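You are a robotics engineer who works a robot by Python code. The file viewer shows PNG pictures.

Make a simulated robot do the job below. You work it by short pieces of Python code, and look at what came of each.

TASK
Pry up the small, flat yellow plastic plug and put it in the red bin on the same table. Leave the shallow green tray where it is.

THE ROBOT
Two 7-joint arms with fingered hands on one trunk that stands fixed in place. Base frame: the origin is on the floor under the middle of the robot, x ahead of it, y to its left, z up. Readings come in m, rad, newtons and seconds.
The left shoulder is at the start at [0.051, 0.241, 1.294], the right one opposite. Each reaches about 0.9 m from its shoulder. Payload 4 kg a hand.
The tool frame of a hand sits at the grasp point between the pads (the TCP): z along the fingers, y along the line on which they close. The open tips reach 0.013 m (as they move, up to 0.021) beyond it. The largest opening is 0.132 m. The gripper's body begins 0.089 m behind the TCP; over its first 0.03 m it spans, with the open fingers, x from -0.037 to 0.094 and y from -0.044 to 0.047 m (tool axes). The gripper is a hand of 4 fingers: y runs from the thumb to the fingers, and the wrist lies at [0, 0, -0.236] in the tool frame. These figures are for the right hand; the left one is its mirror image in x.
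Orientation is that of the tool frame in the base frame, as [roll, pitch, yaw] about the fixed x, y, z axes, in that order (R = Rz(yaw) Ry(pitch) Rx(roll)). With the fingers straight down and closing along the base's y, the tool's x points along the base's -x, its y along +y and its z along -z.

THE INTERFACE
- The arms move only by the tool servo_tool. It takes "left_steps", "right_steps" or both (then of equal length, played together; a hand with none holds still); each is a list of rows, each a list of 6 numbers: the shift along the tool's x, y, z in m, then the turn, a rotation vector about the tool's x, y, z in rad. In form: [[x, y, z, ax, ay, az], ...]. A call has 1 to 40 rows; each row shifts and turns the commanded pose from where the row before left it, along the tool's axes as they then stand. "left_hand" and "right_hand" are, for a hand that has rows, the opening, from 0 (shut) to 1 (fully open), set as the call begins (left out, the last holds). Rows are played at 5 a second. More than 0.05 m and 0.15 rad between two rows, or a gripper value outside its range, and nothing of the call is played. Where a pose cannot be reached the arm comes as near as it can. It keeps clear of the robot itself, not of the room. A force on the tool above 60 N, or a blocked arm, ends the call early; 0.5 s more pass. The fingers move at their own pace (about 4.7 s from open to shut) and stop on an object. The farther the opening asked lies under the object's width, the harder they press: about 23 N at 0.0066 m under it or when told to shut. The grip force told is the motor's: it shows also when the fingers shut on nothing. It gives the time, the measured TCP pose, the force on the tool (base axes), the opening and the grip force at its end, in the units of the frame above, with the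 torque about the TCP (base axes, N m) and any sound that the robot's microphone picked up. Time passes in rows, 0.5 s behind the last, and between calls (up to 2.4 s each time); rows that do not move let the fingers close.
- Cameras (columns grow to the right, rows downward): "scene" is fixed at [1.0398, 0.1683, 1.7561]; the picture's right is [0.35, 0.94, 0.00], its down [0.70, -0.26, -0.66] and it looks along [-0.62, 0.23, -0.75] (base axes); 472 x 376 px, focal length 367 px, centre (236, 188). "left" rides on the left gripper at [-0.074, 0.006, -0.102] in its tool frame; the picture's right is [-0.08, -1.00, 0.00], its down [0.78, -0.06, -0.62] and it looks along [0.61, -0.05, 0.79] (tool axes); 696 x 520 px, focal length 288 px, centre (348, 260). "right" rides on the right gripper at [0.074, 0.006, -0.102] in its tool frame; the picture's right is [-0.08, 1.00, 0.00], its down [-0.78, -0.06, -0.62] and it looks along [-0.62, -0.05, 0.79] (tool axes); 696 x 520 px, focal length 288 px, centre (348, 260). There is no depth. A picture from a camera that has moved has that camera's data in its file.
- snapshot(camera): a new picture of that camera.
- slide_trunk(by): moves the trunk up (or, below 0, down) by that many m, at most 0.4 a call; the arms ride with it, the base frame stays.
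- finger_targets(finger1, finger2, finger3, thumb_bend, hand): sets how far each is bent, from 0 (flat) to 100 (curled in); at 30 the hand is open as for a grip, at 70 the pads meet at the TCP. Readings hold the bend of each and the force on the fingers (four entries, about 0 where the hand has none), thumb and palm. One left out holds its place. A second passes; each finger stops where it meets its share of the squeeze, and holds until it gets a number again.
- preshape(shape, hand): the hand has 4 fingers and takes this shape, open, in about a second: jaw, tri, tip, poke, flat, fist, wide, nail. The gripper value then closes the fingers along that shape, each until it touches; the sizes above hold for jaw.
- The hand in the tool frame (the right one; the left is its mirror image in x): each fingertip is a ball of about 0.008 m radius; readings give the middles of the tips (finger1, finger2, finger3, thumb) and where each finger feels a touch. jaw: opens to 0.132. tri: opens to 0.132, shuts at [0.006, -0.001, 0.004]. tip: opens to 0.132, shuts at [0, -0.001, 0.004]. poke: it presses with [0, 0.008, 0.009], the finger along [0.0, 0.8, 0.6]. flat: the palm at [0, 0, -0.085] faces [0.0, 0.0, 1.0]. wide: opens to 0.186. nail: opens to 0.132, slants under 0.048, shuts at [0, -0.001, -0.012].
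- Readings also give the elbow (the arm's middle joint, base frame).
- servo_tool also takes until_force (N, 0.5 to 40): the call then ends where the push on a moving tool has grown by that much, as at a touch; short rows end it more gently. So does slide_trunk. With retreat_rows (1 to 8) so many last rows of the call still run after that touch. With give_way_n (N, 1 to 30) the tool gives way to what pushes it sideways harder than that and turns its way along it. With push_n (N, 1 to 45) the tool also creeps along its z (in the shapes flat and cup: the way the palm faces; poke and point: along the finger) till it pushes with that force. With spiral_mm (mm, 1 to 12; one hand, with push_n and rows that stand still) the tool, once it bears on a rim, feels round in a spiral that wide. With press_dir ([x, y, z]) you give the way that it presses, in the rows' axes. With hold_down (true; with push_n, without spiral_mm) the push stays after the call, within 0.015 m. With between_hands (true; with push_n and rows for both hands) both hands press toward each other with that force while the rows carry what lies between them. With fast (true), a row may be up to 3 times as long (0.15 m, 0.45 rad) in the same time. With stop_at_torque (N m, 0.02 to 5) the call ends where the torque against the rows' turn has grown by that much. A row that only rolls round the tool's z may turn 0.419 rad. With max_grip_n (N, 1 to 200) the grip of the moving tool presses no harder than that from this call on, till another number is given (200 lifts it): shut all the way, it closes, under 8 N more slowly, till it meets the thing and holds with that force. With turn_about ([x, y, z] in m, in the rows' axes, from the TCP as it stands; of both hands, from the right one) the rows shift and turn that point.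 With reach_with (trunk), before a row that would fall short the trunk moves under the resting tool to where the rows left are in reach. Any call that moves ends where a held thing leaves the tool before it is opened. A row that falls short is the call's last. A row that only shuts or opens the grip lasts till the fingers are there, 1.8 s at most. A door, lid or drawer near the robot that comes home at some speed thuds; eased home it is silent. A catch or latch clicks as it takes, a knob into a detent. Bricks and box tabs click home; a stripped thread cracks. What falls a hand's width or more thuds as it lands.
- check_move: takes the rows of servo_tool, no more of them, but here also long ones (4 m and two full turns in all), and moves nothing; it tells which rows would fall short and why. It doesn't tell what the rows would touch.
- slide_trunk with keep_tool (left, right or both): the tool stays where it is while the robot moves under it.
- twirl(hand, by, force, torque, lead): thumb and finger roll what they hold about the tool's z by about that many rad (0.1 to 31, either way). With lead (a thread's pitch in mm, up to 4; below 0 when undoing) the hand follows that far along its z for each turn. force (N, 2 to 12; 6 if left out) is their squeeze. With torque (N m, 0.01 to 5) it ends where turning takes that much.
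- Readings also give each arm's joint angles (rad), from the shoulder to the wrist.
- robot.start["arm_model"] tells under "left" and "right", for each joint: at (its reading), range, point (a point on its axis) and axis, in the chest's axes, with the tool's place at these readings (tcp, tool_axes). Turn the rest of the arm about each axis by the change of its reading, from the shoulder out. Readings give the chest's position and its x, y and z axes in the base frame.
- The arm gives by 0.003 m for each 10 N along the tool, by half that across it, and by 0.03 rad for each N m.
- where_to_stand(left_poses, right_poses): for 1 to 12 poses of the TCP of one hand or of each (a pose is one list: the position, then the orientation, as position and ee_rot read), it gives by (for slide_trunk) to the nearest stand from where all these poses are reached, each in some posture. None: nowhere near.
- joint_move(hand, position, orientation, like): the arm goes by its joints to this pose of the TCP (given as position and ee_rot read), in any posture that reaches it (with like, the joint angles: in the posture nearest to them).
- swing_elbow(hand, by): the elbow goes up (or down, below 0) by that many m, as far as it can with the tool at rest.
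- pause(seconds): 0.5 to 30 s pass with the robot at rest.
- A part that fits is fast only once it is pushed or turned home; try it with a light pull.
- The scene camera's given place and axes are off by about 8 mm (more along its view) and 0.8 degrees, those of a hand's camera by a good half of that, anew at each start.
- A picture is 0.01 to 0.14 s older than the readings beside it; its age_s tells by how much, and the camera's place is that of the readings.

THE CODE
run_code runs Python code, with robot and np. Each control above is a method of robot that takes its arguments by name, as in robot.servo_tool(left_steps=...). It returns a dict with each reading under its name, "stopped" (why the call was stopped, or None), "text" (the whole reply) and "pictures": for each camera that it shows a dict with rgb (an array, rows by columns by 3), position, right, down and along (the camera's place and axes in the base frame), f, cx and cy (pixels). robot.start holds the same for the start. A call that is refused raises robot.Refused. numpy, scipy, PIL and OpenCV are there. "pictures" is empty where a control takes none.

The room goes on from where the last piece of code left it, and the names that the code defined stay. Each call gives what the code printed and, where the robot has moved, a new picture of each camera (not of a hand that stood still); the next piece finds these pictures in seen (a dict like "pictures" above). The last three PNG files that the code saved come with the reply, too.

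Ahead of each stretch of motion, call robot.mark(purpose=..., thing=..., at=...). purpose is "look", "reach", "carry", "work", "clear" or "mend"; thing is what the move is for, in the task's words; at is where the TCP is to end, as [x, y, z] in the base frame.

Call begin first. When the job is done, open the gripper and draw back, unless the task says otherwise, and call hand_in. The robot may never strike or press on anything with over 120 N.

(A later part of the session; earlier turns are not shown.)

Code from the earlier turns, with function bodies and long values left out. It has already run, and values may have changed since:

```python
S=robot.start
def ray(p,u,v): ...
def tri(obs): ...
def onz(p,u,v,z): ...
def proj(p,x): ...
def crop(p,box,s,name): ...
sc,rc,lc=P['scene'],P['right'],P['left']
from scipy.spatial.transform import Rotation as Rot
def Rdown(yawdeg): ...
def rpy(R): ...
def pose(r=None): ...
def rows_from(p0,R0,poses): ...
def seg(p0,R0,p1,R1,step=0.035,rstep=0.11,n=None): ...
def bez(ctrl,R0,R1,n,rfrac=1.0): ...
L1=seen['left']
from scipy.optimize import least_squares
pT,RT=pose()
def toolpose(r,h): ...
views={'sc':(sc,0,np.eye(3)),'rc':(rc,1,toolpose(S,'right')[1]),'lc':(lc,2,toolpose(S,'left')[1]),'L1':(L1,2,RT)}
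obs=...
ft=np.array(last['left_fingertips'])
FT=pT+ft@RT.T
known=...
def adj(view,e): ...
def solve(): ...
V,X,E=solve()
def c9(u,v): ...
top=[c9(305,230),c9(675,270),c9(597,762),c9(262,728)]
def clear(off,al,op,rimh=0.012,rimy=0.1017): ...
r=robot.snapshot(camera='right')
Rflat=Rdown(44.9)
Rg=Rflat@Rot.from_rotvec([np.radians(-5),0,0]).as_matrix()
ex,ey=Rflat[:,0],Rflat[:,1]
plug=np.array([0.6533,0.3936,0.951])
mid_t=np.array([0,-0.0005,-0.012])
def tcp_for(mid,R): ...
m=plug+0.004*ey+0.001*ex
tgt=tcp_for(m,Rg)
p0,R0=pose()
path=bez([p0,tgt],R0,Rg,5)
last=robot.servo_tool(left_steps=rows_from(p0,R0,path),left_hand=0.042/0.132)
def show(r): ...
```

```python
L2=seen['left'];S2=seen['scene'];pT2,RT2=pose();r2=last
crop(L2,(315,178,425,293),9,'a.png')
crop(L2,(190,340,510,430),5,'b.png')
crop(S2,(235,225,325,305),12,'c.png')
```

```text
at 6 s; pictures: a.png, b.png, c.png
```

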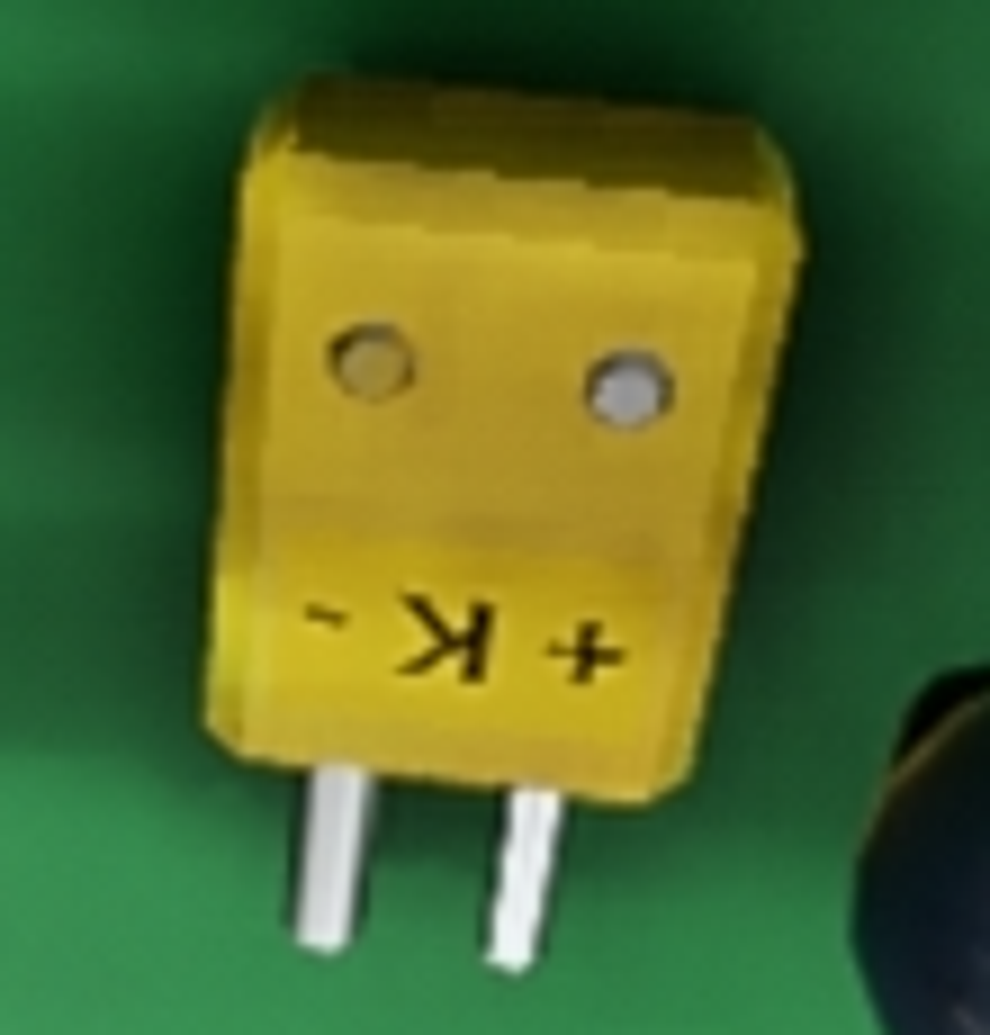

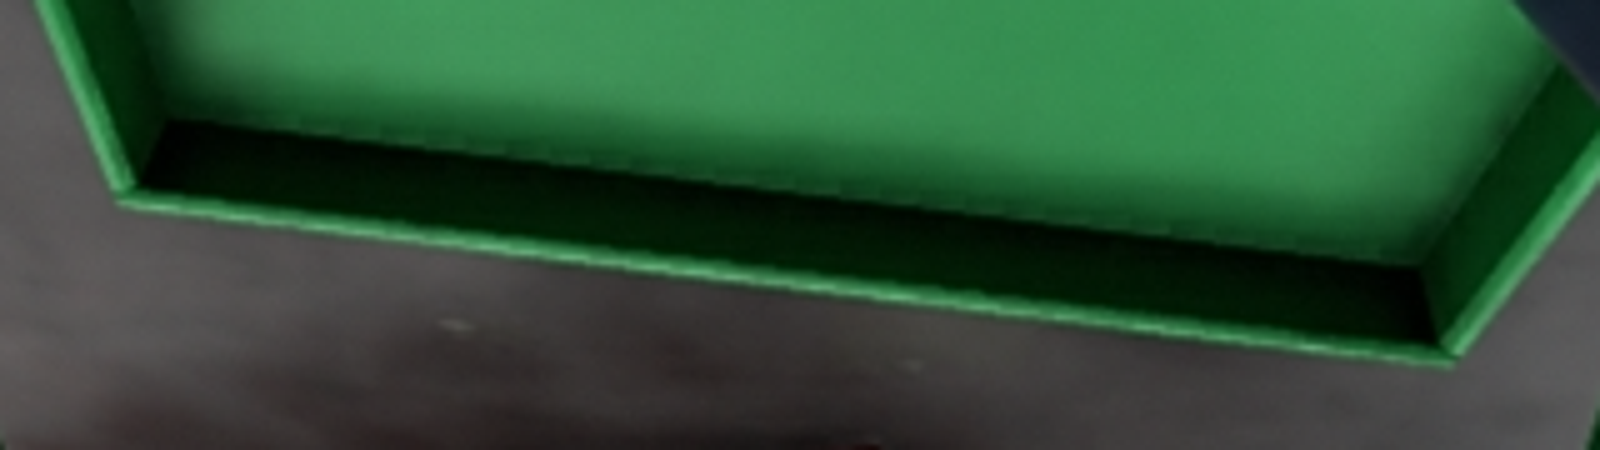

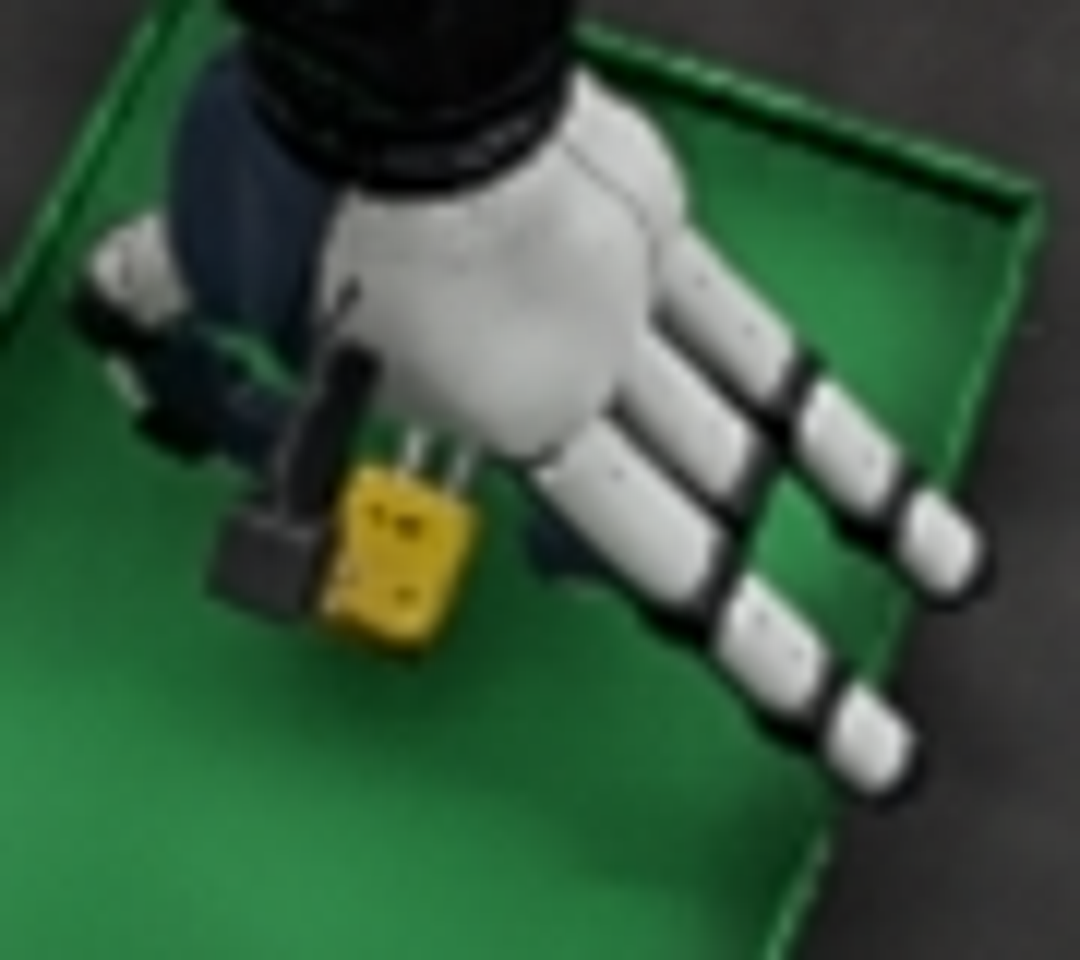

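```python
def d9(u,v): return (315+u/9,178+v/9)
def d5(u,v): return (190+u/5,340+v/5)
views['L2']=(L2,2,RT2)
obs['s1']['L2']=d9(372,363);obs['s2']['L2']=d9(631,390);obs['K']['L2']=d9(467,640)
obs['C']['L2']=d5(113,205);obs['B']['L2']=d5(1457,367);obs['bb']['L2']=(364,430)
for i,(a,b) in enumerate(zip(top,[d9(283,213),d9(755,264),d9(660,800),d9(245,755)])): obs['p%d'%i]={'L1':a,'L2':b}
obs['pin1']={'L1':c9(319,912),'L2':d9(322,950)};obs['pin2']={'L1':c9(476,928),'L2':d9(510,970)}
obs['Cf']={'L1':(170+186/4,220+408/4),'L2':d5(168,120)};obs['Bf']={'L1':(170+1068/4,220+470/4),'L2':d5(1420,268)}
FT2=pT2+np.array(r2['left_fingertips'])@RT2.T
known=known[:6]+[('sc',FT2[0],(235+868/12,225+745/12),1.2),('sc',FT2[2],(235+940/12,225+550/12),1.2),('L2',FT2[1],(274,267),3),('L2',FT2[3],(436,278),3)]
V,X,E=solve()
def loc(x): d=np.array(x)-pT2;return np.array([d@ex,d@ey,x[2]]).round(4)
for n in X: print(n,X[n].round(4),loc(X[n]))
print('tips',[loc(f) for f in FT2])
zt=np.mean([X['p%d'%i][2] for i in range(4)])
print('sides',[loc(onz(V['L2'],*d9(*uv),zt-0.002)) for uv in [(245,175),(205,720),(806,250),(692,775)]])
print('rim',[loc(onz(V['L2'],*uv,X['C'][2])) for uv in [(60,0),(168,270)]])
print('tip inner',loc(onz(V['L2'],297,268,FT2[1][2])),loc(onz(V['L2'],409.5,279,FT2[3][2])))
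```

```text
rms 0.9567336977105588 [ 0.0051 -0.0042  0.0068 -0.0028  0.0036 -0.0088  0.0003  0.0029 -0.001
 -0.0075 -0.0016 -0.001   0.0018  0.002   0.0048  0.004  -0.0041  0.0031]
B [0.4855 0.423  0.9518] [ 0.1375 -0.1039  0.9518]
C [0.6262 0.563  0.9518] [0.1373 0.0947 0.9518]
A [0.6815 0.2271 0.9505] [-0.1396 -0.1033  0.9505]
bt [0.4751 0.5405 1.0329] [ 0.228  -0.0282  1.0329]
bb [0.4729 0.5431 0.9344] [ 0.2315 -0.028   0.9344]
ba [0.2713 0.5822 1.023 ] [ 0.4014 -0.1432  1.023 ]
tc [ 0.6718 -0.0306  0.9315] [-0.3153 -0.292   0.9315]
s1 [0.6668 0.3889 0.9575] [-1.460e-02  5.000e-04  9.575e-01]
s2 [0.6581 0.3813 0.9557] [-0.0139 -0.011   0.9557]
K [0.6513 0.3963 0.9545] [ 0.0016 -0.0052  0.9545]
p0 [0.6742 0.3879 0.9555] [-0.0205  0.0051  0.9555]
p1 [0.6603 0.373  0.9573] [-0.0213 -0.0153  0.9573]
p2 [0.6355 0.396  0.9517] [ 0.0124 -0.0166  0.9517]
p3 [0.6509 0.4114 0.9516] [0.0125 0.0051 0.9516]
pin1 [0.6374 0.4179 0.9505] [2.660e-02 1.000e-04 9.505e-01]
pin2 [0.6297 0.4105 0.9502] [ 0.0269 -0.0105  0.9502]
Cf [0.6256 0.5595 0.9388] [0.1353 0.0917 0.9388]
Bf [0.4901 0.423  0.9395] [ 0.1342 -0.1006  0.9395]
tips [array([-0.0239,  0.1   ,  0.9807]), array([0.    , 0.0283, 0.974 ]), array([0.0228, 0.1008, 0.981 ]), array([-2.000e-04, -3.250e-02,  9.703e-01])]
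sides [array([-0.0204,  0.0071,  0.952 ]), array([0.0102, 0.0074, 0.952 ]), array([-0.0196, -0.018 ,  0.952 ]), array([ 0.0103, -0.0179,  0.952 ])]
rim [array([-0.0738,  0.0936,  0.9518]), array([0.0298, 0.0943, 0.9518])]
tip inner [2.00e-04 2.12e-02 9.74e-01] [ 0.0027 -0.0229  0.9703]
at 6 s; pictures: none, as the robot has not moved
```

```python
cmd=path[-1]
Rg2=Rflat@Rot.from_rotvec([np.radians(-2.5),0,0]).as_matrix()
m0=cmd[0]+cmd[1]@mid_t
m1=m0+0.0058*ey-0.001*ex;m1[2]=0.951
t1=tcp_for(m1,Rg2)
print([loc(t1+Rg2@f) for f in np.array(last['left_fingertips'])])
path=bez([cmd[0],cmd[0]+0.002*ey+[0,0,-0.012],t1],cmd[1],Rg2,6)+seg(t1,Rg2,t1+[0,0,-0.0105],Rg2,n=7)
robot.mark(purpose='reach',thing='yellow plastic plug',at=(t1+[0,0,-0.003]).round(4).tolist())
last=robot.servo_tool(left_steps=rows_from(*cmd,path),left_hand=0.0465/0.132,until_force=2.0)
show(last)
p,R=pose();print([loc(p+R@f) for f in np.array(last['left_fingertips'])])
```

```text
[array([-0.0251,  0.106 ,  0.9544]), array([-0.0016,  0.0339,  0.9508]), array([0.0216, 0.1065, 0.9545]), array([-0.0021, -0.0269,  0.9498])]
time_s: 9.4
left_position: [0.6606, 0.3992, 0.9324]
left_ee_rot: [3.093, -0.004, 2.348]
left_contact_force: [0.2, 1.2, 1.0]
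left_ft_torque: [-0.03, 0.01, -0.02]
left_gripper_width: 0.0442
left_grasp_force: 0.1
left_shape: nail
left_bend: [1.0, 60.0, 2.0, 42.0]
left_finger forces: [0.0, 0.0, 0.0, 0.0, 0.8, 0.1]
left_fingertips: [[-0.0222, 0.103, -0.0115], [0.0, 0.0311, -0.0108], [0.0234, 0.102, -0.011], [0.0002, -0.0328, -0.0129]]
left_touch: [-, -, -, [0.0006, -0.0337, -0.0027]]
left_joint angles: [1.695, 0.054, -0.543, 0.775, 0.609, -0.988, 0.307]
left_elbow: [0.3895, 0.2732, 1.3078]
left joints allow a turn about the tool's z of: [3.665, -2.793]
stopped in row 13 (left hand): the force on the tool changed by as much as was asked; the commanded pose now lies on the row's line, as far along as the tool got
[array([-0.0259,  0.1056,  0.9488]), array([-0.0032,  0.0339,  0.9447]), array([0.0197, 0.1049, 0.9484]), array([-0.0026, -0.03  ,  0.9437])]
at 9 s; pictures: scene, left
```

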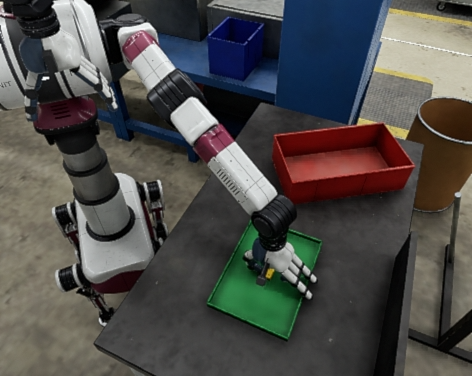

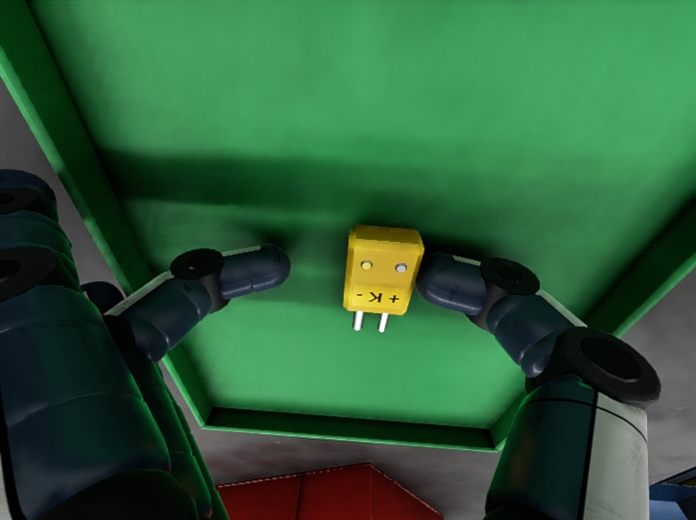

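```python
L3=seen['left'];pT3,RT3=pose();V3=adj((L3,2,RT3),E)
for z in (0.945,0.948):
    q=np.array([onz(V3,*uv,z) for uv in [(354,244),(417,250),(403,314),(349,309)]]);print(z,((q-pT3)@RT3).round(4).tolist(),((q.mean(0)-pT3)@RT3).round(4))
crop(L3,(220,200,500,350),5,'a.png')
```

```text
0.945 [[-0.0119, 0.0023, -0.0126], [-0.0117, -0.0208, -0.0137], [0.023, -0.0225, -0.0136], [0.0228, 0.0013, -0.0125]] [ 0.0056 -0.0099 -0.0131]
0.948 [[-0.0139, 0.0025, -0.0156], [-0.0138, -0.0198, -0.0166], [0.0197, -0.0214, -0.0166], [0.0195, 0.0016, -0.0155]] [ 0.0029 -0.0092 -0.0161]
at 9 s; pictures: a.png
```

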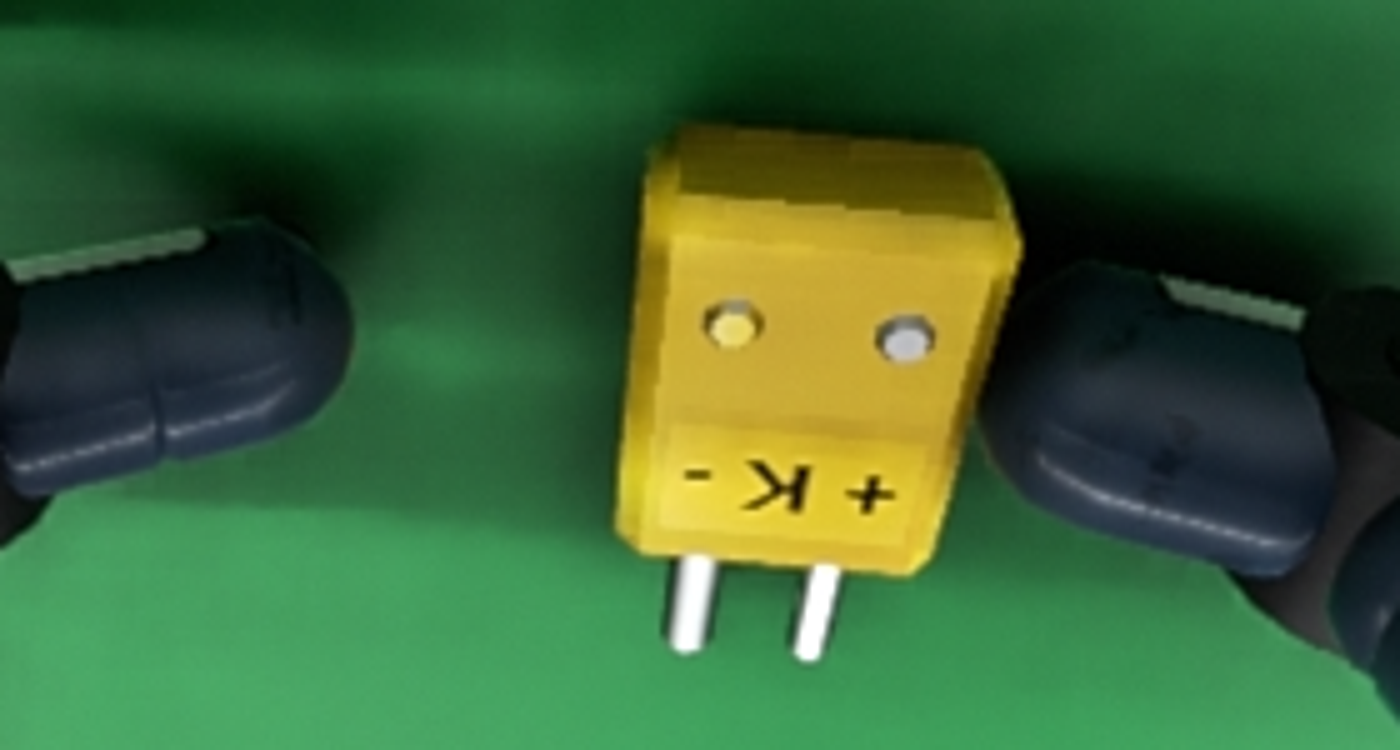

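```python
robot.mark(purpose='work',thing='yellow plastic plug',at=(pT3+0.0024*ex).round(4).tolist())
last=robot.servo_tool(left_steps=[[0.0016,0,0,0,0,0],[0.0008,0,0,0,0,0]]+[[0]*6]*7,left_hand=0.0,max_grip_n=5,push_n=1.5)
show(last)
p,R=pose();print([loc(p+R@f) for f in np.array(last['left_fingertips'])])
crop(last['pictures']['left'],(220,200,500,350),5,'a.png') if 'left' in last['pictures'] else None
```

```text
time_s: 11.5
left_position: [0.6595, 0.4049, 0.9334]
left_ee_rot: [3.081, -0.002, 2.349]
left_contact_force: [0.8, 2.2, 3.1]
left_mean force: [0.76, 0.6, 1.74]
left_ft_torque: [0.16, -0.17, -0.01]
left_gripper_width: 0.0198
left_grasp_force: 5.3
left_shape: nail
left_bend: [9.0, 71.0, 9.0, 51.0]
left_finger forces: [2.2, 4.4, 1.5, 0.0, 4.4, 0.0]
left_fingertips: [[-0.023, 0.0949, -0.0052], [-0.0001, 0.0159, -0.0112], [0.0229, 0.0949, -0.0059], [0.0003, -0.0226, -0.012]]
left_touch: [[-0.0238, 0.0843, -0.0089], [0.0006, 0.0111, -0.0117], [0.0232, 0.084, -0.0098], [-0.0003, -0.0154, -0.012]]
left_joint angles: [1.703, 0.052, -0.545, 0.796, 0.609, -0.97, 0.298]
left_elbow: [0.3943, 0.2772, 1.31]
left joints allow a turn about the tool's z of: [3.665, -2.793]
[array([-0.0217,  0.1009,  0.9443]), array([0.0016, 0.0218, 0.9455]), array([0.0242, 0.1011, 0.9451]), array([ 0.0023, -0.0166,  0.944 ])]
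at 12 s; pictures: scene, left
```

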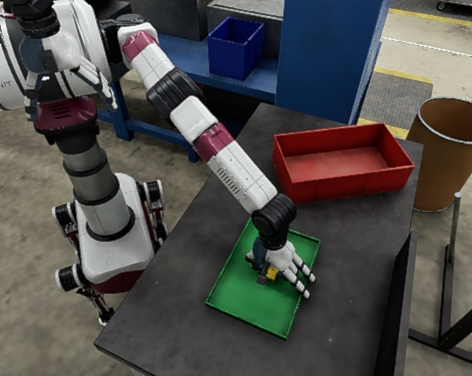

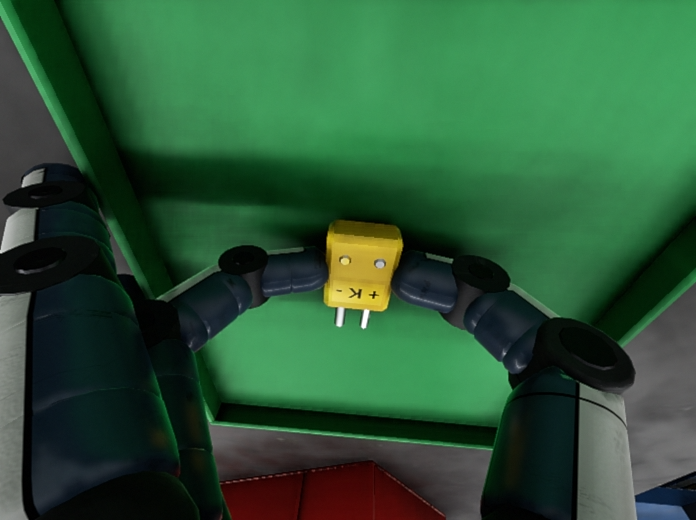

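```python
p0,R0=pose()
up=p0+[0,0,0.04]
robot.mark(purpose='carry',thing='yellow plastic plug',at=up.round(4).tolist())
last=robot.servo_tool(left_steps=rows_from(p0,R0,seg(p0,R0,up,R0,n=5)))
show(last)
```

```text
time_s: 12.9
left_position: [0.6601, 0.4026, 0.9728]
left_ee_rot: [3.096, 0.0, 2.351]
left_contact_force: [0.9, 1.1, 0.2]
left_ft_torque: [0.01, 0.02, -0.02]
left_gripper_width: 0.0198
left_grasp_force: 5.0
left_shape: nail
left_bend: [22.0, 71.0, 12.0, 51.0]
left_finger forces: [0.0, 4.4, 0.1, 0.0, 4.3, 0.0]
left_fingertips: [[-0.0227, 0.0828, 0.0016], [-0.0001, 0.0159, -0.0112], [0.023, 0.0918, -0.0027], [0.0003, -0.0226, -0.012]]
left_touch: [-, [-0.001, 0.0104, -0.0105], -, [0.0, -0.0144, -0.0118]]
left_joint angles: [1.787, 0.045, -0.545, 0.846, 0.592, -1.016, 0.288]
left_elbow: [0.3927, 0.2726, 1.3421]
left joints allow a turn about the tool's z of: [3.665, -2.793]
at 13 s; pictures: scene, left
```

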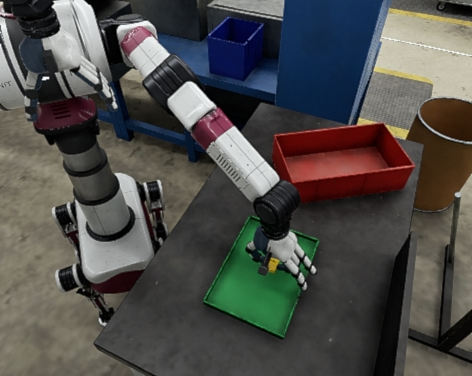

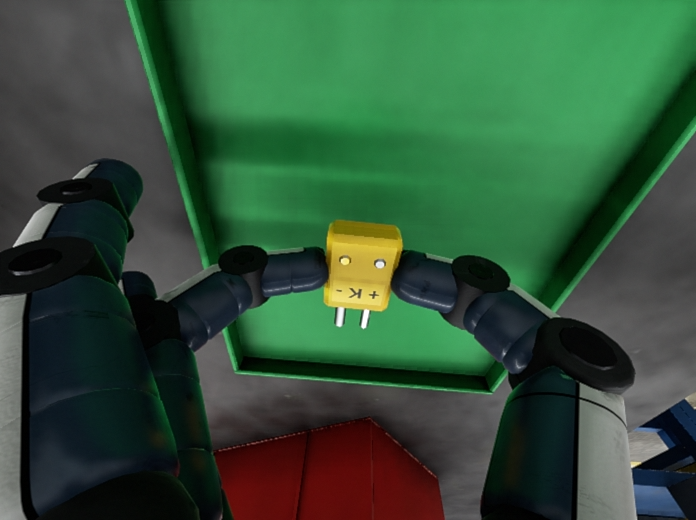

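```python
L4=seen['left'];p0,R0=pose();V4=adj((L4,2,R0),E)
print('tray corners now/before',onz(V4,234,373,X['C'][2]).round(4),X['C'].round(4),onz(V4,494,393,X['B'][2]).round(4),X['B'].round(4))
print('bin floor corner',tri([(V['sc'],376,146),(V['lc'],63,105)]))
binc=np.array([onz(V['sc'],u,v,1.03) for u,v in [(274,135.3),(292,183.3),(414.7,165.7),(383,123.3)]]);bc=binc.mean(0);print(binc.round(3),bc)
zs=np.arange(0.88,1.0,0.001);print('floor by plumb',zs[np.argmin([np.linalg.norm(onz(V['sc'],376,146,z)[:2]-binc[3,:2]) for z in zs])])
bl=binc[2]+binc[3]-binc[0]-binc[1];bl/=np.linalg.norm(bl);bs=np.array([bl[1],-bl[0],0])
Rb=Rdown(np.degrees(np.arctan2(bl[1],bl[0])))@Rot.from_rotvec([np.radians(-8),0,0]).as_matrix()
drop=bc-0.04*bl-0.025*bs;drop[2]=0.965
path=bez([p0,[0.61,0.43,1.15],[drop[0]+0.02,drop[1]-0.02,1.16],[drop[0],drop[1],1.12],drop],R0,Rb,26,0.7)
hp=np.array([[x,y,z] for x in(-0.035,0.035) for y,z in[(0,0.003),(0.11,0.013),(-0.04,0),(-0.07,-0.05),(0.06,0.013)]]+[[-0.094,0.03,-0.089],[-0.094,-0.02,-0.089]])
rim=np.concatenate([np.linspace(binc[i],binc[(i+1)%4],60) for i in range(4)])
for p,R in path:
    W=p+hp@R.T;d=np.linalg.norm(W[:,None,:2]-rim[None,:,:2],axis=2).min(1);dz=np.maximum(W[:,2]-1.033,0)
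    print(p.round(3),np.hypot(d,dz).min().round(3))
print(robot.check_move(left_steps=rows_from(p0,R0,path+[(drop+[0,0,-0.04],Rb)]))['text'])
```

```text
tray corners now/before [0.619  0.5585 0.9518] [0.6262 0.563  0.9518] [0.4764 0.4161 0.9518] [0.4855 0.423  0.9518]
bin floor corner (array([0.3463, 0.9357, 0.9291]), [np.float64(0.0023), np.float64(0.0023)])
[[0.279 0.578 1.03 ]
 [0.476 0.54  1.03 ]
 [0.54  0.892 1.03 ]
 [0.35  0.923 1.03 ]] [0.41131727 0.73335498 1.03      ]
floor by plumb 0.936
[0.658 0.404 0.981] 0.19
[0.654 0.407 0.991] 0.186
[0.648 0.411 1.004] 0.18
[0.641 0.417 1.019] 0.171
[0.632 0.425 1.034] 0.158
[0.62  0.436 1.05 ] 0.143
[0.606 0.449 1.065] 0.127
[0.591 0.465 1.078] 0.111
[0.575 0.482 1.091] 0.096
[0.557 0.501 1.101] 0.085
[0.538 0.522 1.11 ] 0.08
[0.518 0.543 1.117] 0.08
[0.499 0.565 1.122] 0.083
[0.479 0.587 1.124] 0.087
[0.459 0.609 1.123] 0.085
[0.44  0.63  1.119] 0.082
[0.422 0.65  1.111] 0.082
[0.407 0.668 1.097] 0.082
[0.395 0.681 1.079] 0.071
[0.387 0.69  1.058] 0.052
[0.383 0.695 1.037] 0.043
[0.381 0.697 1.017] 0.04
[0.38  0.698 1.   ] 0.038
[0.379 0.699 0.985] 0.038
[0.379 0.699 0.973] 0.038
[0.379 0.699 0.965] 0.035
every row is in reach
left fingertips at the last pose, as now bent (base frame): [[0.417, 0.776, 0.936], [0.381, 0.713, 0.938], [0.373, 0.793, 0.941], [0.374, 0.675, 0.934]]
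at 13 s; pictures: scene
```

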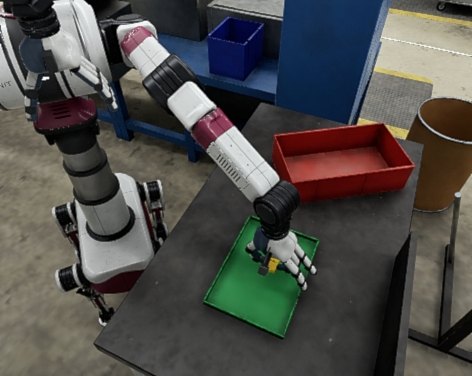

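```python
path=bez([p0,[0.61,0.43,1.12],[drop[0]+0.02,drop[1]-0.02,1.135],[drop[0],drop[1],1.10],drop],R0,Rb,24,0.7)
robot.mark(purpose='carry',thing='yellow plastic plug',at=drop.round(4).tolist())
last=robot.servo_tool(left_steps=rows_from(p0,R0,path))
show(last)
```

```text
time_s: 14.8
left_position: [0.5985, 0.4593, 1.0579]
left_ee_rot: [3.063, -0.01, 2.542]
left_contact_force: [0.0, 0.4, -1.2]
left_ft_torque: [-0.03, 0.01, 0.04]
left_gripper_width: 0.0027
left_grasp_force: 0.0
left_shape: nail
left_bend: [2.0, 75.0, 1.0, 58.0]
left_finger forces: [0.0, 0.0, 0.1, 0.0, 0.1, 0.0]
left_fingertips: [[-0.0223, 0.1016, -0.0126], [0.0003, 0.0065, -0.0119], [0.023, 0.1016, -0.0121], [0.0007, -0.0141, -0.0124]]
left_joint angles: [2.075, 0.035, -0.614, 1.23, 0.579, -0.946, 0.279]
left_elbow: [0.364, 0.2697, 1.4364]
left joints allow a turn about the tool's z of: [4.014, -2.618]
heard: thud
stopped in row 7 (left hand): the held thing left the tool; the commanded pose is now the measured one
at 15 s; pictures: scene, left
```

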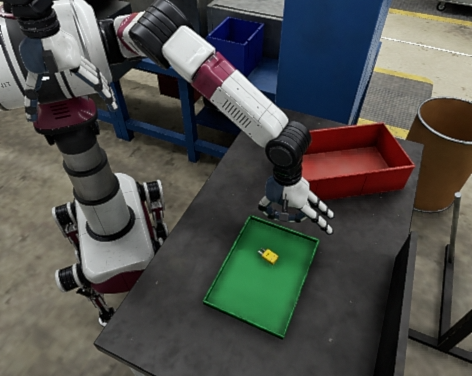

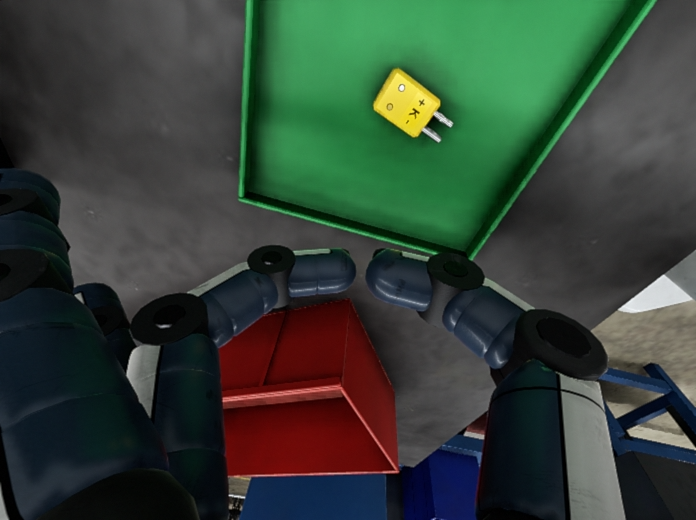

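```python
L5=seen['left'];S5=seen['scene'];pT5,RT5=pose();V5=adj((L5,2,RT5),E)
crop(L5,(360,55,470,155),9,'a.png')
crop(S5,(243,235,293,277),20,'b.png')
R5=robot.snapshot(camera='right')['pictures']['right']
crop(R5,(420,120,630,300),5,'c.png')
```

```text
at 15 s; pictures: a.png, b.png, c.png
```

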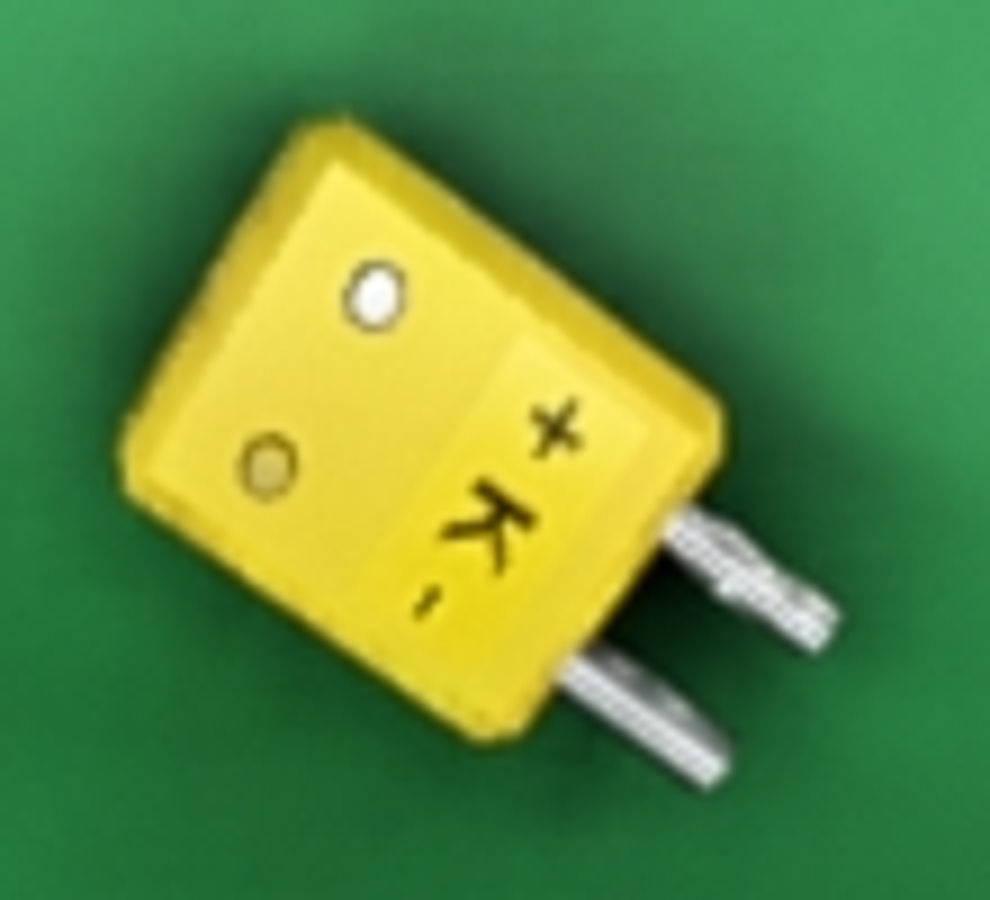

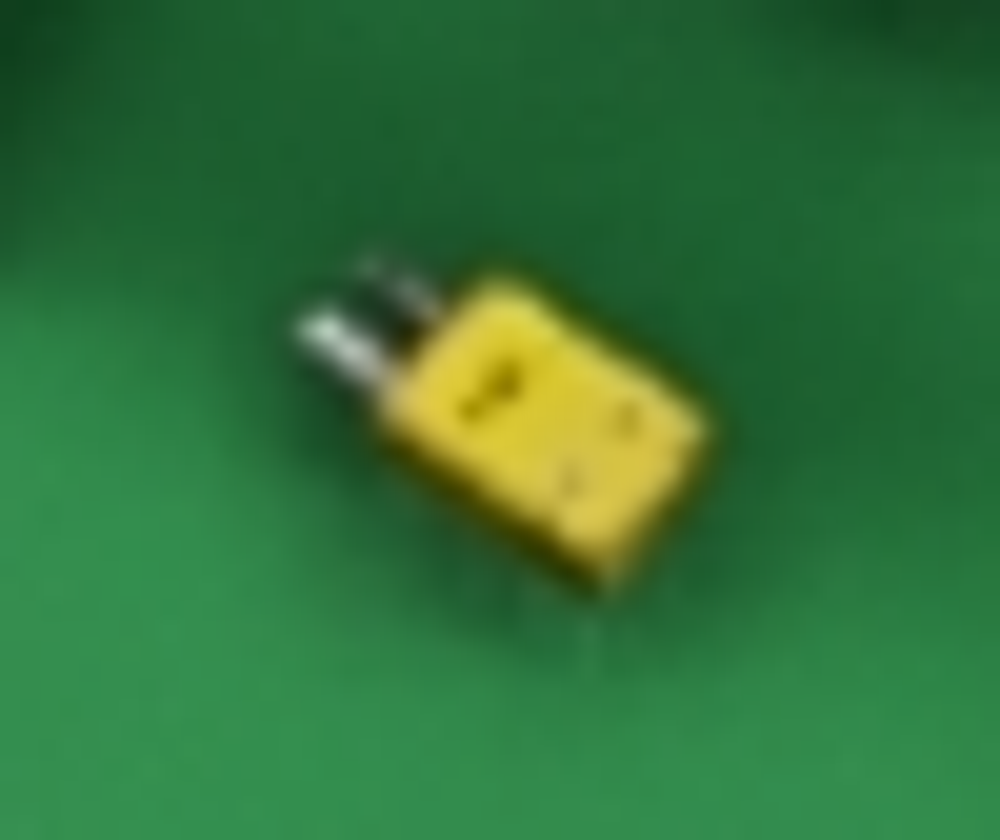

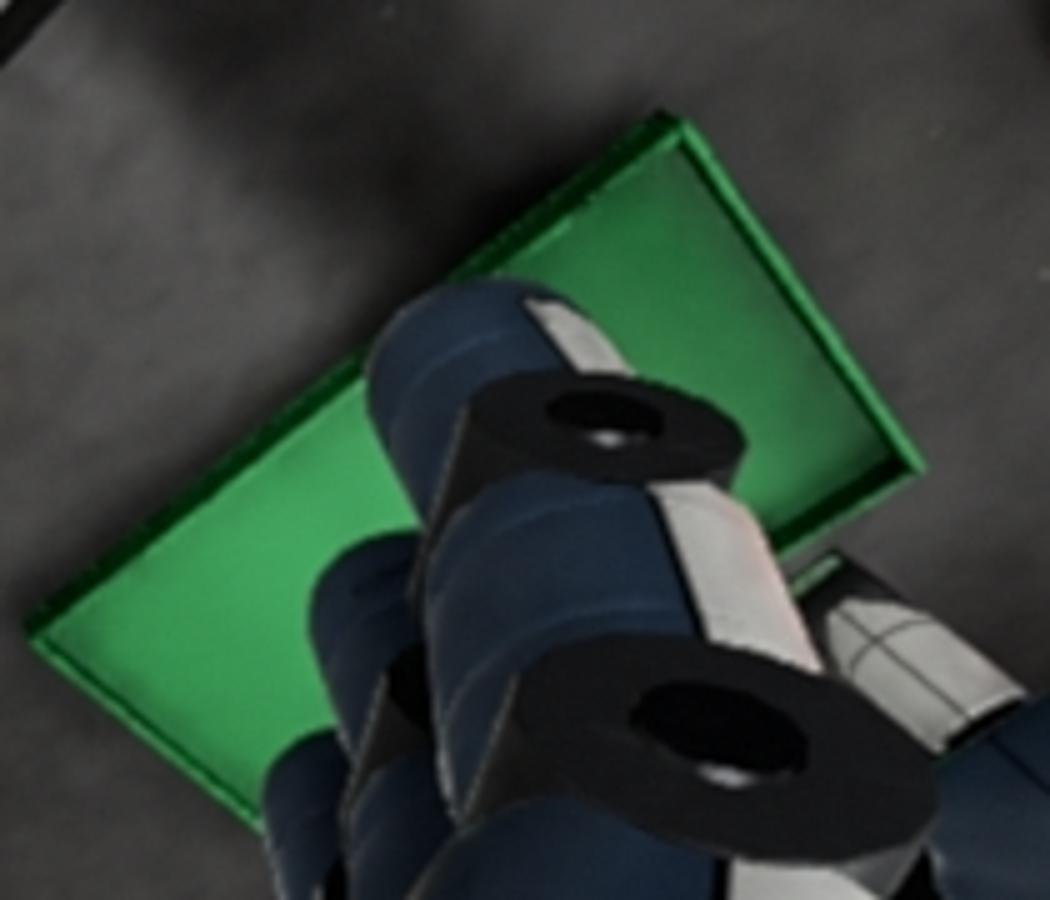

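```python
def e9(u,v): return (360+u/9,55+v/9)
q5=[e9(335,160),e9(700,445),e9(497,728),e9(148,470)]
for z in (0.944,0.947,0.950):
    q=np.array([onz(V5,*uv,z) for uv in q5]);ax=q[1]+q[2]-q[0]-q[3];sx=q[2]+q[3]-q[0]-q[1]
    print(z,q.mean(0).round(4),[np.linalg.norm(q[i]-q[(i+1)%4]).round(4) for i in range(4)],np.degrees(np.arctan2(ax[1],ax[0])),np.degrees(np.arctan2(sx[1],sx[0])))
print('scene',onz(V['sc'],243+548/20,235+422/20,0.947))
print('tri K',tri([(V5,*e9(497,512)),(V['sc'],243+505/20,235+380/20)]))
TC=np.array([onz(V['sc'],u,v,0.949) for u,v in [(204,301),(249.5,215.5),(319.5,238.5),(283.5,336)]]);print(TC.round(3))
print(onz(V5,238,201,0.949),onz(V5,473,261,0.949))
pc=np.array([onz(V5,*uv,0.947) for uv in q5]).mean(0)
def inside(x):
    out=[]
    for i in range(4):
        a,b=TC[i,:2],TC[(i+1)%4,:2];t=(b-a)/np.linalg.norm(b-a);n=np.array([t[1],-t[0]]);out.append((x[:2]-a)@n)
    return np.round(out,4)
print(inside(pc))
a=np.degrees(np.arctan2(ax[1],ax[0]))
for yd in (a-90,a+90):
    R=Rdown(yd);print(yd%360,[inside(pc+R@[x,0.102,0]) for x in(-0.023,0.023)])
    print(robot.check_move(left_steps=rows_from(pT5,RT5,[(pc+[0,0,0.05],R),(pc+[0,0,-0.02],R)]))['text'])
```

```text
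0.944 [0.6163 0.4157 0.944 ] [np.float64(0.0321), np.float64(0.0224), np.float64(0.0323), np.float64(0.0221)] -151.95782255825495 118.87526163514256
0.947 [0.6169 0.4158 0.947 ] [np.float64(0.0317), np.float64(0.0221), np.float64(0.0318), np.float64(0.0218)] -151.95782255825495 118.87526163514262
0.95 [0.6175 0.4158 0.95  ] [np.float64(0.0312), np.float64(0.0218), np.float64(0.0314), np.float64(0.0215)] -151.95782255825495 118.87526163514242
scene [0.6174298 0.4179286 0.947    ]
tri K (array([0.6132, 0.4129, 0.954 ]), [np.float64(0.0005), np.float64(0.0005)])
[[0.672 0.223 0.949]
 [0.48  0.417 0.949]
 [0.616 0.56  0.949]
 [0.811 0.361 0.949]]
[0.619927   0.55955001 0.949     ] [0.47779028 0.41371284 0.949     ]
[0.0966 0.1002 0.1007 0.1758]
118.04217744174505 [array([0.1482, 0.0106, 0.05  , 0.2668]), array([ 0.1041, -0.0039,  0.0941,  0.2801])]
every row is in reach
left fingertips at the last pose, as now bent (base frame): [[0.589, 0.515, 0.937], [0.613, 0.42, 0.937], [0.548, 0.494, 0.937], [0.623, 0.402, 0.938]]
298.042177441745 [array([0.045 , 0.1897, 0.1514, 0.0847]), array([0.0891, 0.2042, 0.1072, 0.0715])]
every row is in reach
left fingertips at the last pose, as now bent (base frame): [[0.644, 0.314, 0.938], [0.619, 0.409, 0.937], [0.684, 0.335, 0.938], [0.61, 0.427, 0.938]]
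at 15 s; pictures: scene
```

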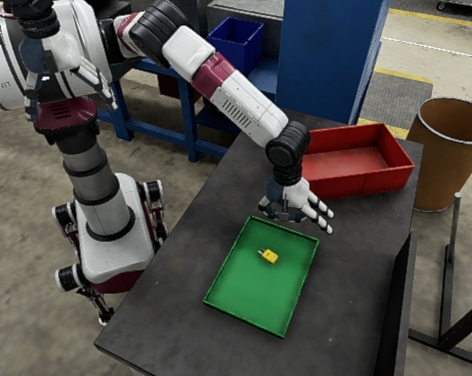

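```python
Rflat=Rdown(-61.6);ex,ey=Rflat[:,0],Rflat[:,1]
Rg=Rflat@Rot.from_rotvec([np.radians(-1.3),0,0]).as_matrix()
m=pc.copy();m[2]=0.970
tgt=tcp_for(m,Rg)
p0,R0=pose()
path=bez([p0,[tgt[0],tgt[1],1.03],tgt],R0,Rg,20)
rows=rows_from(p0,R0,path);print(np.linalg.norm(np.array(rows)[:,3:],axis=1).max())
robot.mark(purpose='mend',thing='yellow plastic plug',at=tgt.round(4).tolist())
last=robot.servo_tool(left_steps=rows,left_hand=0.039/0.132)
cmd=path[-1]
show(last);print(tgt,rpy(Rg))
if 'left' in last['pictures']: crop(last['pictures']['left'],(295,160,415,290),8,'a.png')
```

```text
0.13778321743886338
time_s: 19.3
left_position: [0.6155, 0.4143, 0.9545]
left_ee_rot: [3.114, -0.002, 0.495]
left_contact_force: [0.4, 0.2, -0.1]
left_ft_torque: [0.0, 0.0, -0.04]
left_gripper_width: 0.0386
left_grasp_force: 0.1
left_shape: nail
left_bend: [2.0, 63.0, 0.0, 44.0]
left_finger forces: [0.0, 0.1, 0.0, 0.1, 0.0, 0.0]
left_fingertips: [[-0.0223, 0.1016, -0.0126], [0.0005, 0.0271, -0.0112], [0.0225, 0.1028, -0.0123], [0.001, -0.0292, -0.0124]]
left_joint angles: [1.934, 0.286, -0.11, 1.075, 0.04, -0.834, -1.407]
left_elbow: [0.3705, 0.3405, 1.3815]
left joints allow a turn about the tool's z of: [1.92, -4.887]
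[0.61729749 0.41507603 0.95801443] [3.11890337e+00 2.22044605e-16 4.95673508e-01]
at 19 s; pictures: scene, left
```

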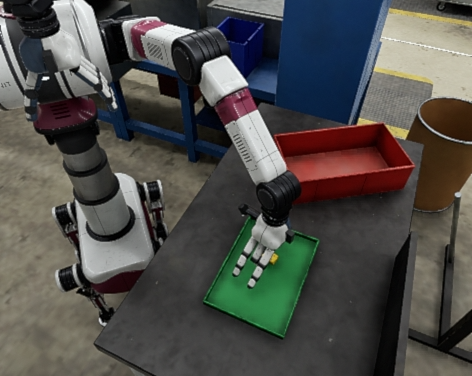

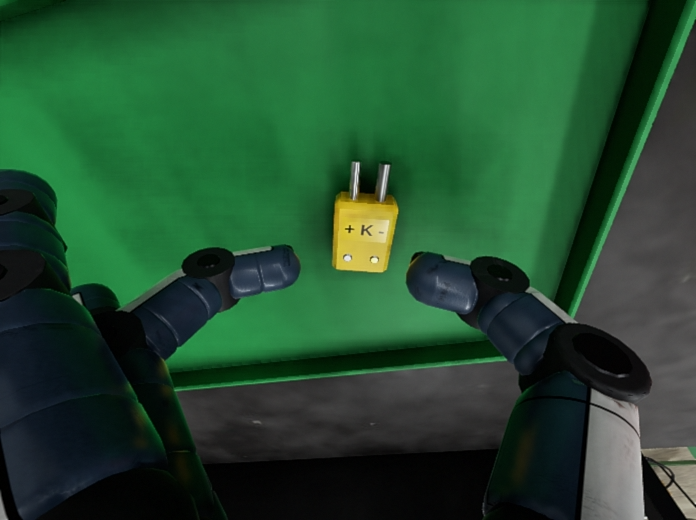

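```python
L6=seen['left'];pT6,RT6=pose();r6=last
crop(L6,(305,155,425,285),8,'a.png')
```

```text
at 19 s; pictures: a.png
```

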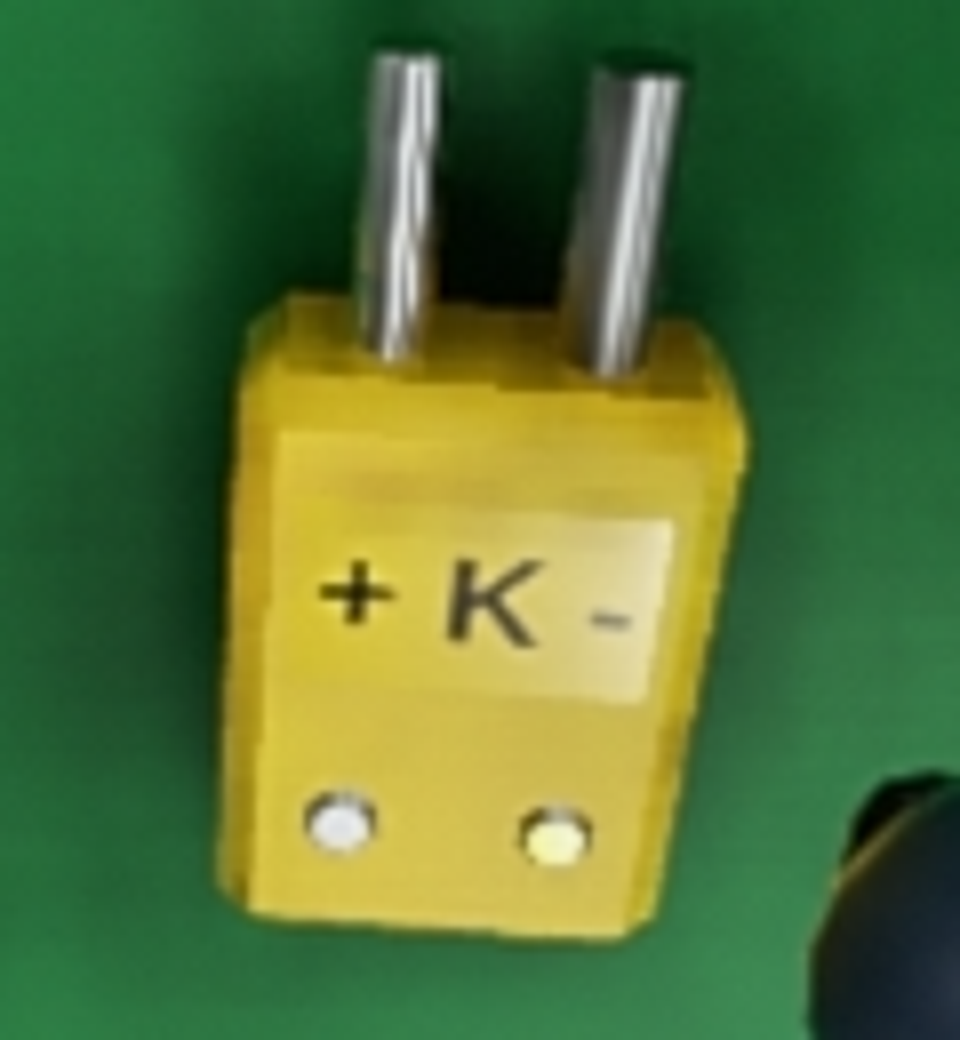

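```python
def f8(u,v): return (305+u/8,155+v/8)
views['L5']=(L5,2,RT5);views['L6']=(L6,2,RT6)
q6=[f8(250,912),f8(279,428),f8(706,463),f8(625,940)]
for i in range(4): obs['q%d'%i]={'L5':q5[i],'L6':q6[i]}
obs['t1']={'L5':e9(375,295),'L6':f8(340,822)};obs['t2']={'L5':e9(268,466),'L6':f8(556,837)};obs['plus']={'L5':e9(556,428),'L6':f8(357,593)}
FT6=pT6+np.array(r6['left_fingertips'])@RT6.T
known=known[:10]+[('L6',FT6[1],(279,267),3),('L6',FT6[3],(433,278),3)]
Eold=E.copy()
V,X,E=solve()
def loc(x): d=np.array(x)-pT6;return np.array([d@ex,d@ey,x[2]]).round(4)
for n in ['q0','q1','q2','q3','t1','t2','plus']: print(n,X[n].round(4),loc(X[n]))
print([ (n,X[n][2].round(4)) for n in ['p0','p1','p2','p3','Cf','Bf','C','B']])
for EE in (np.zeros(18),Eold,E):
  for z in (0.946,0.949):
    q=np.array([onz(adj(views['L6'],EE),*uv,z) for uv in q6]);qq=np.array([onz(adj(views['L5'],EE),*uv,z) for uv in q5])
    ax=q[0]+q[3]-q[1]-q[2]
    print(z,loc(q.mean(0)),loc(qq.mean(0)),np.degrees(np.arctan2(ax@ey,ax@ex)).round(1))
print('tips',[loc(f) for f in FT6])
print('tip inner',loc(onz(V['L6'],300.5,268,FT6[1][2])),loc(onz(V['L6'],406,279,FT6[3][2])))
```

```text
rms 0.9107930738733109 [ 0.005  -0.0051  0.0058 -0.001   0.004  -0.0093  0.0019  0.0029 -0.0006
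 -0.0075  0.0008 -0.0028  0.0042  0.0017  0.008  -0.0025 -0.0028  0.0019]
q0 [0.6348 0.4163 0.9452] [0.0179 0.0074 0.9452]
q1 [0.607  0.4012 0.9444] [-0.0137  0.0075  0.9444]
q2 [0.5964 0.4204 0.9448] [-0.0139 -0.0144  0.9448]
q3 [0.6242 0.4356 0.9454] [ 0.0178 -0.0146  0.9454]
t1 [0.6264 0.4172 0.9449] [0.0109 0.0026 0.9449]
t2 [0.6204 0.428  0.945 ] [ 0.0108 -0.0098  0.945 ]
plus [0.6129 0.4096 0.9449] [-0.0045  0.0029  0.9449]
[('p0', np.float64(0.9522)), ('p1', np.float64(0.9537)), ('p2', np.float64(0.9483)), ('p3', np.float64(0.9485)), ('Cf', np.float64(0.9365)), ('Bf', np.float64(0.9356)), ('C', np.float64(0.9495)), ('B', np.float64(0.9476))]
0.946 [ 0.003  -0.0066  0.946 ] [-0.00e+00  6.00e-04  9.46e-01] -0.9
0.949 [ 9.00e-04 -6.30e-03  9.49e-01] [5.00e-04 9.00e-04 9.49e-01] -0.9
0.946 [ 9.00e-04 -4.20e-03  9.46e-01] [ 1.80e-03 -7.00e-04  9.46e-01] -0.7
0.949 [-0.0012 -0.0039  0.949 ] [ 2.30e-03 -4.00e-04  9.49e-01] -0.7
0.946 [ 0.0014 -0.0035  0.946 ] [ 0.0023 -0.0034  0.946 ] -0.7
0.949 [-7.00e-04 -3.20e-03  9.49e-01] [ 0.0028 -0.0031  0.949 ] -0.7
tips [array([-0.0224,  0.1012,  0.9699]), array([5.000e-04, 2.680e-02, 9.664e-01]), array([0.0224, 0.1024, 0.9697]), array([ 0.001 , -0.0295,  0.9661])]
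tip inner [0.0011 0.0206 0.9664] [ 0.0029 -0.0202  0.9661]
at 19 s; pictures: none, as the robot has not moved
```

```python
Rg=Rdown(-61.2)@Rot.from_rotvec([np.radians(-0.4),0,0]).as_matrix()
m=pT6+RT6@mid_t-0.003*ey;m[2]=0.949
t1=tcp_for(m,Rg)
path=bez([pT6,[t1[0],t1[1],0.948],t1],RT6,Rg,5)+seg(t1,Rg,t1+[0,0,-0.0135],Rg,n=9)
robot.mark(purpose='mend',thing='yellow plastic plug',at=[round(t1[0],4),round(t1[1],4),0.930])
last=robot.servo_tool(left_steps=rows_from(pT6,RT6,path),until_force=2.5)
show(last)
p,R=pose();print([loc(p+R@f) for f in np.array(last['left_fingertips'])])
```

```text
time_s: 22.4
left_position: [0.6142, 0.4169, 0.9314]
left_ee_rot: [3.132, -0.001, 0.496]
left_contact_force: [-0.2, 0.4, 1.2]
left_ft_torque: [0.03, 0.04, -0.04]
left_gripper_width: 0.0392
left_grasp_force: 0.0
left_shape: nail
left_bend: [2.0, 63.0, 0.0, 44.0]
left_finger forces: [0.0, 0.0, 0.1, 0.1, 1.5, 0.0]
left_fingertips: [[-0.0223, 0.1016, -0.0126], [0.0005, 0.0271, -0.0112], [0.0225, 0.1028, -0.0123], [0.001, -0.0292, -0.0124]]
left_touch: [-, -, -, [-0.0004, -0.0304, -0.0034]]
left_joint angles: [1.871, 0.284, -0.105, 1.035, 0.037, -0.82, -1.401]
left_elbow: [0.3741, 0.3436, 1.3601]
left joints allow a turn about the tool's z of: [1.92, -4.887]
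stopped in row 13 (left hand): the force on the tool changed by as much as was asked; the commanded pose now lies on the row's line, as far along as the tool got
[array([-0.0222,  0.0986,  0.945 ]), array([6.000e-04, 2.410e-02, 9.429e-01]), array([0.0226, 0.0998, 0.9447]), array([ 0.0011, -0.0322,  0.9435])]
at 22 s; pictures: scene, left
```

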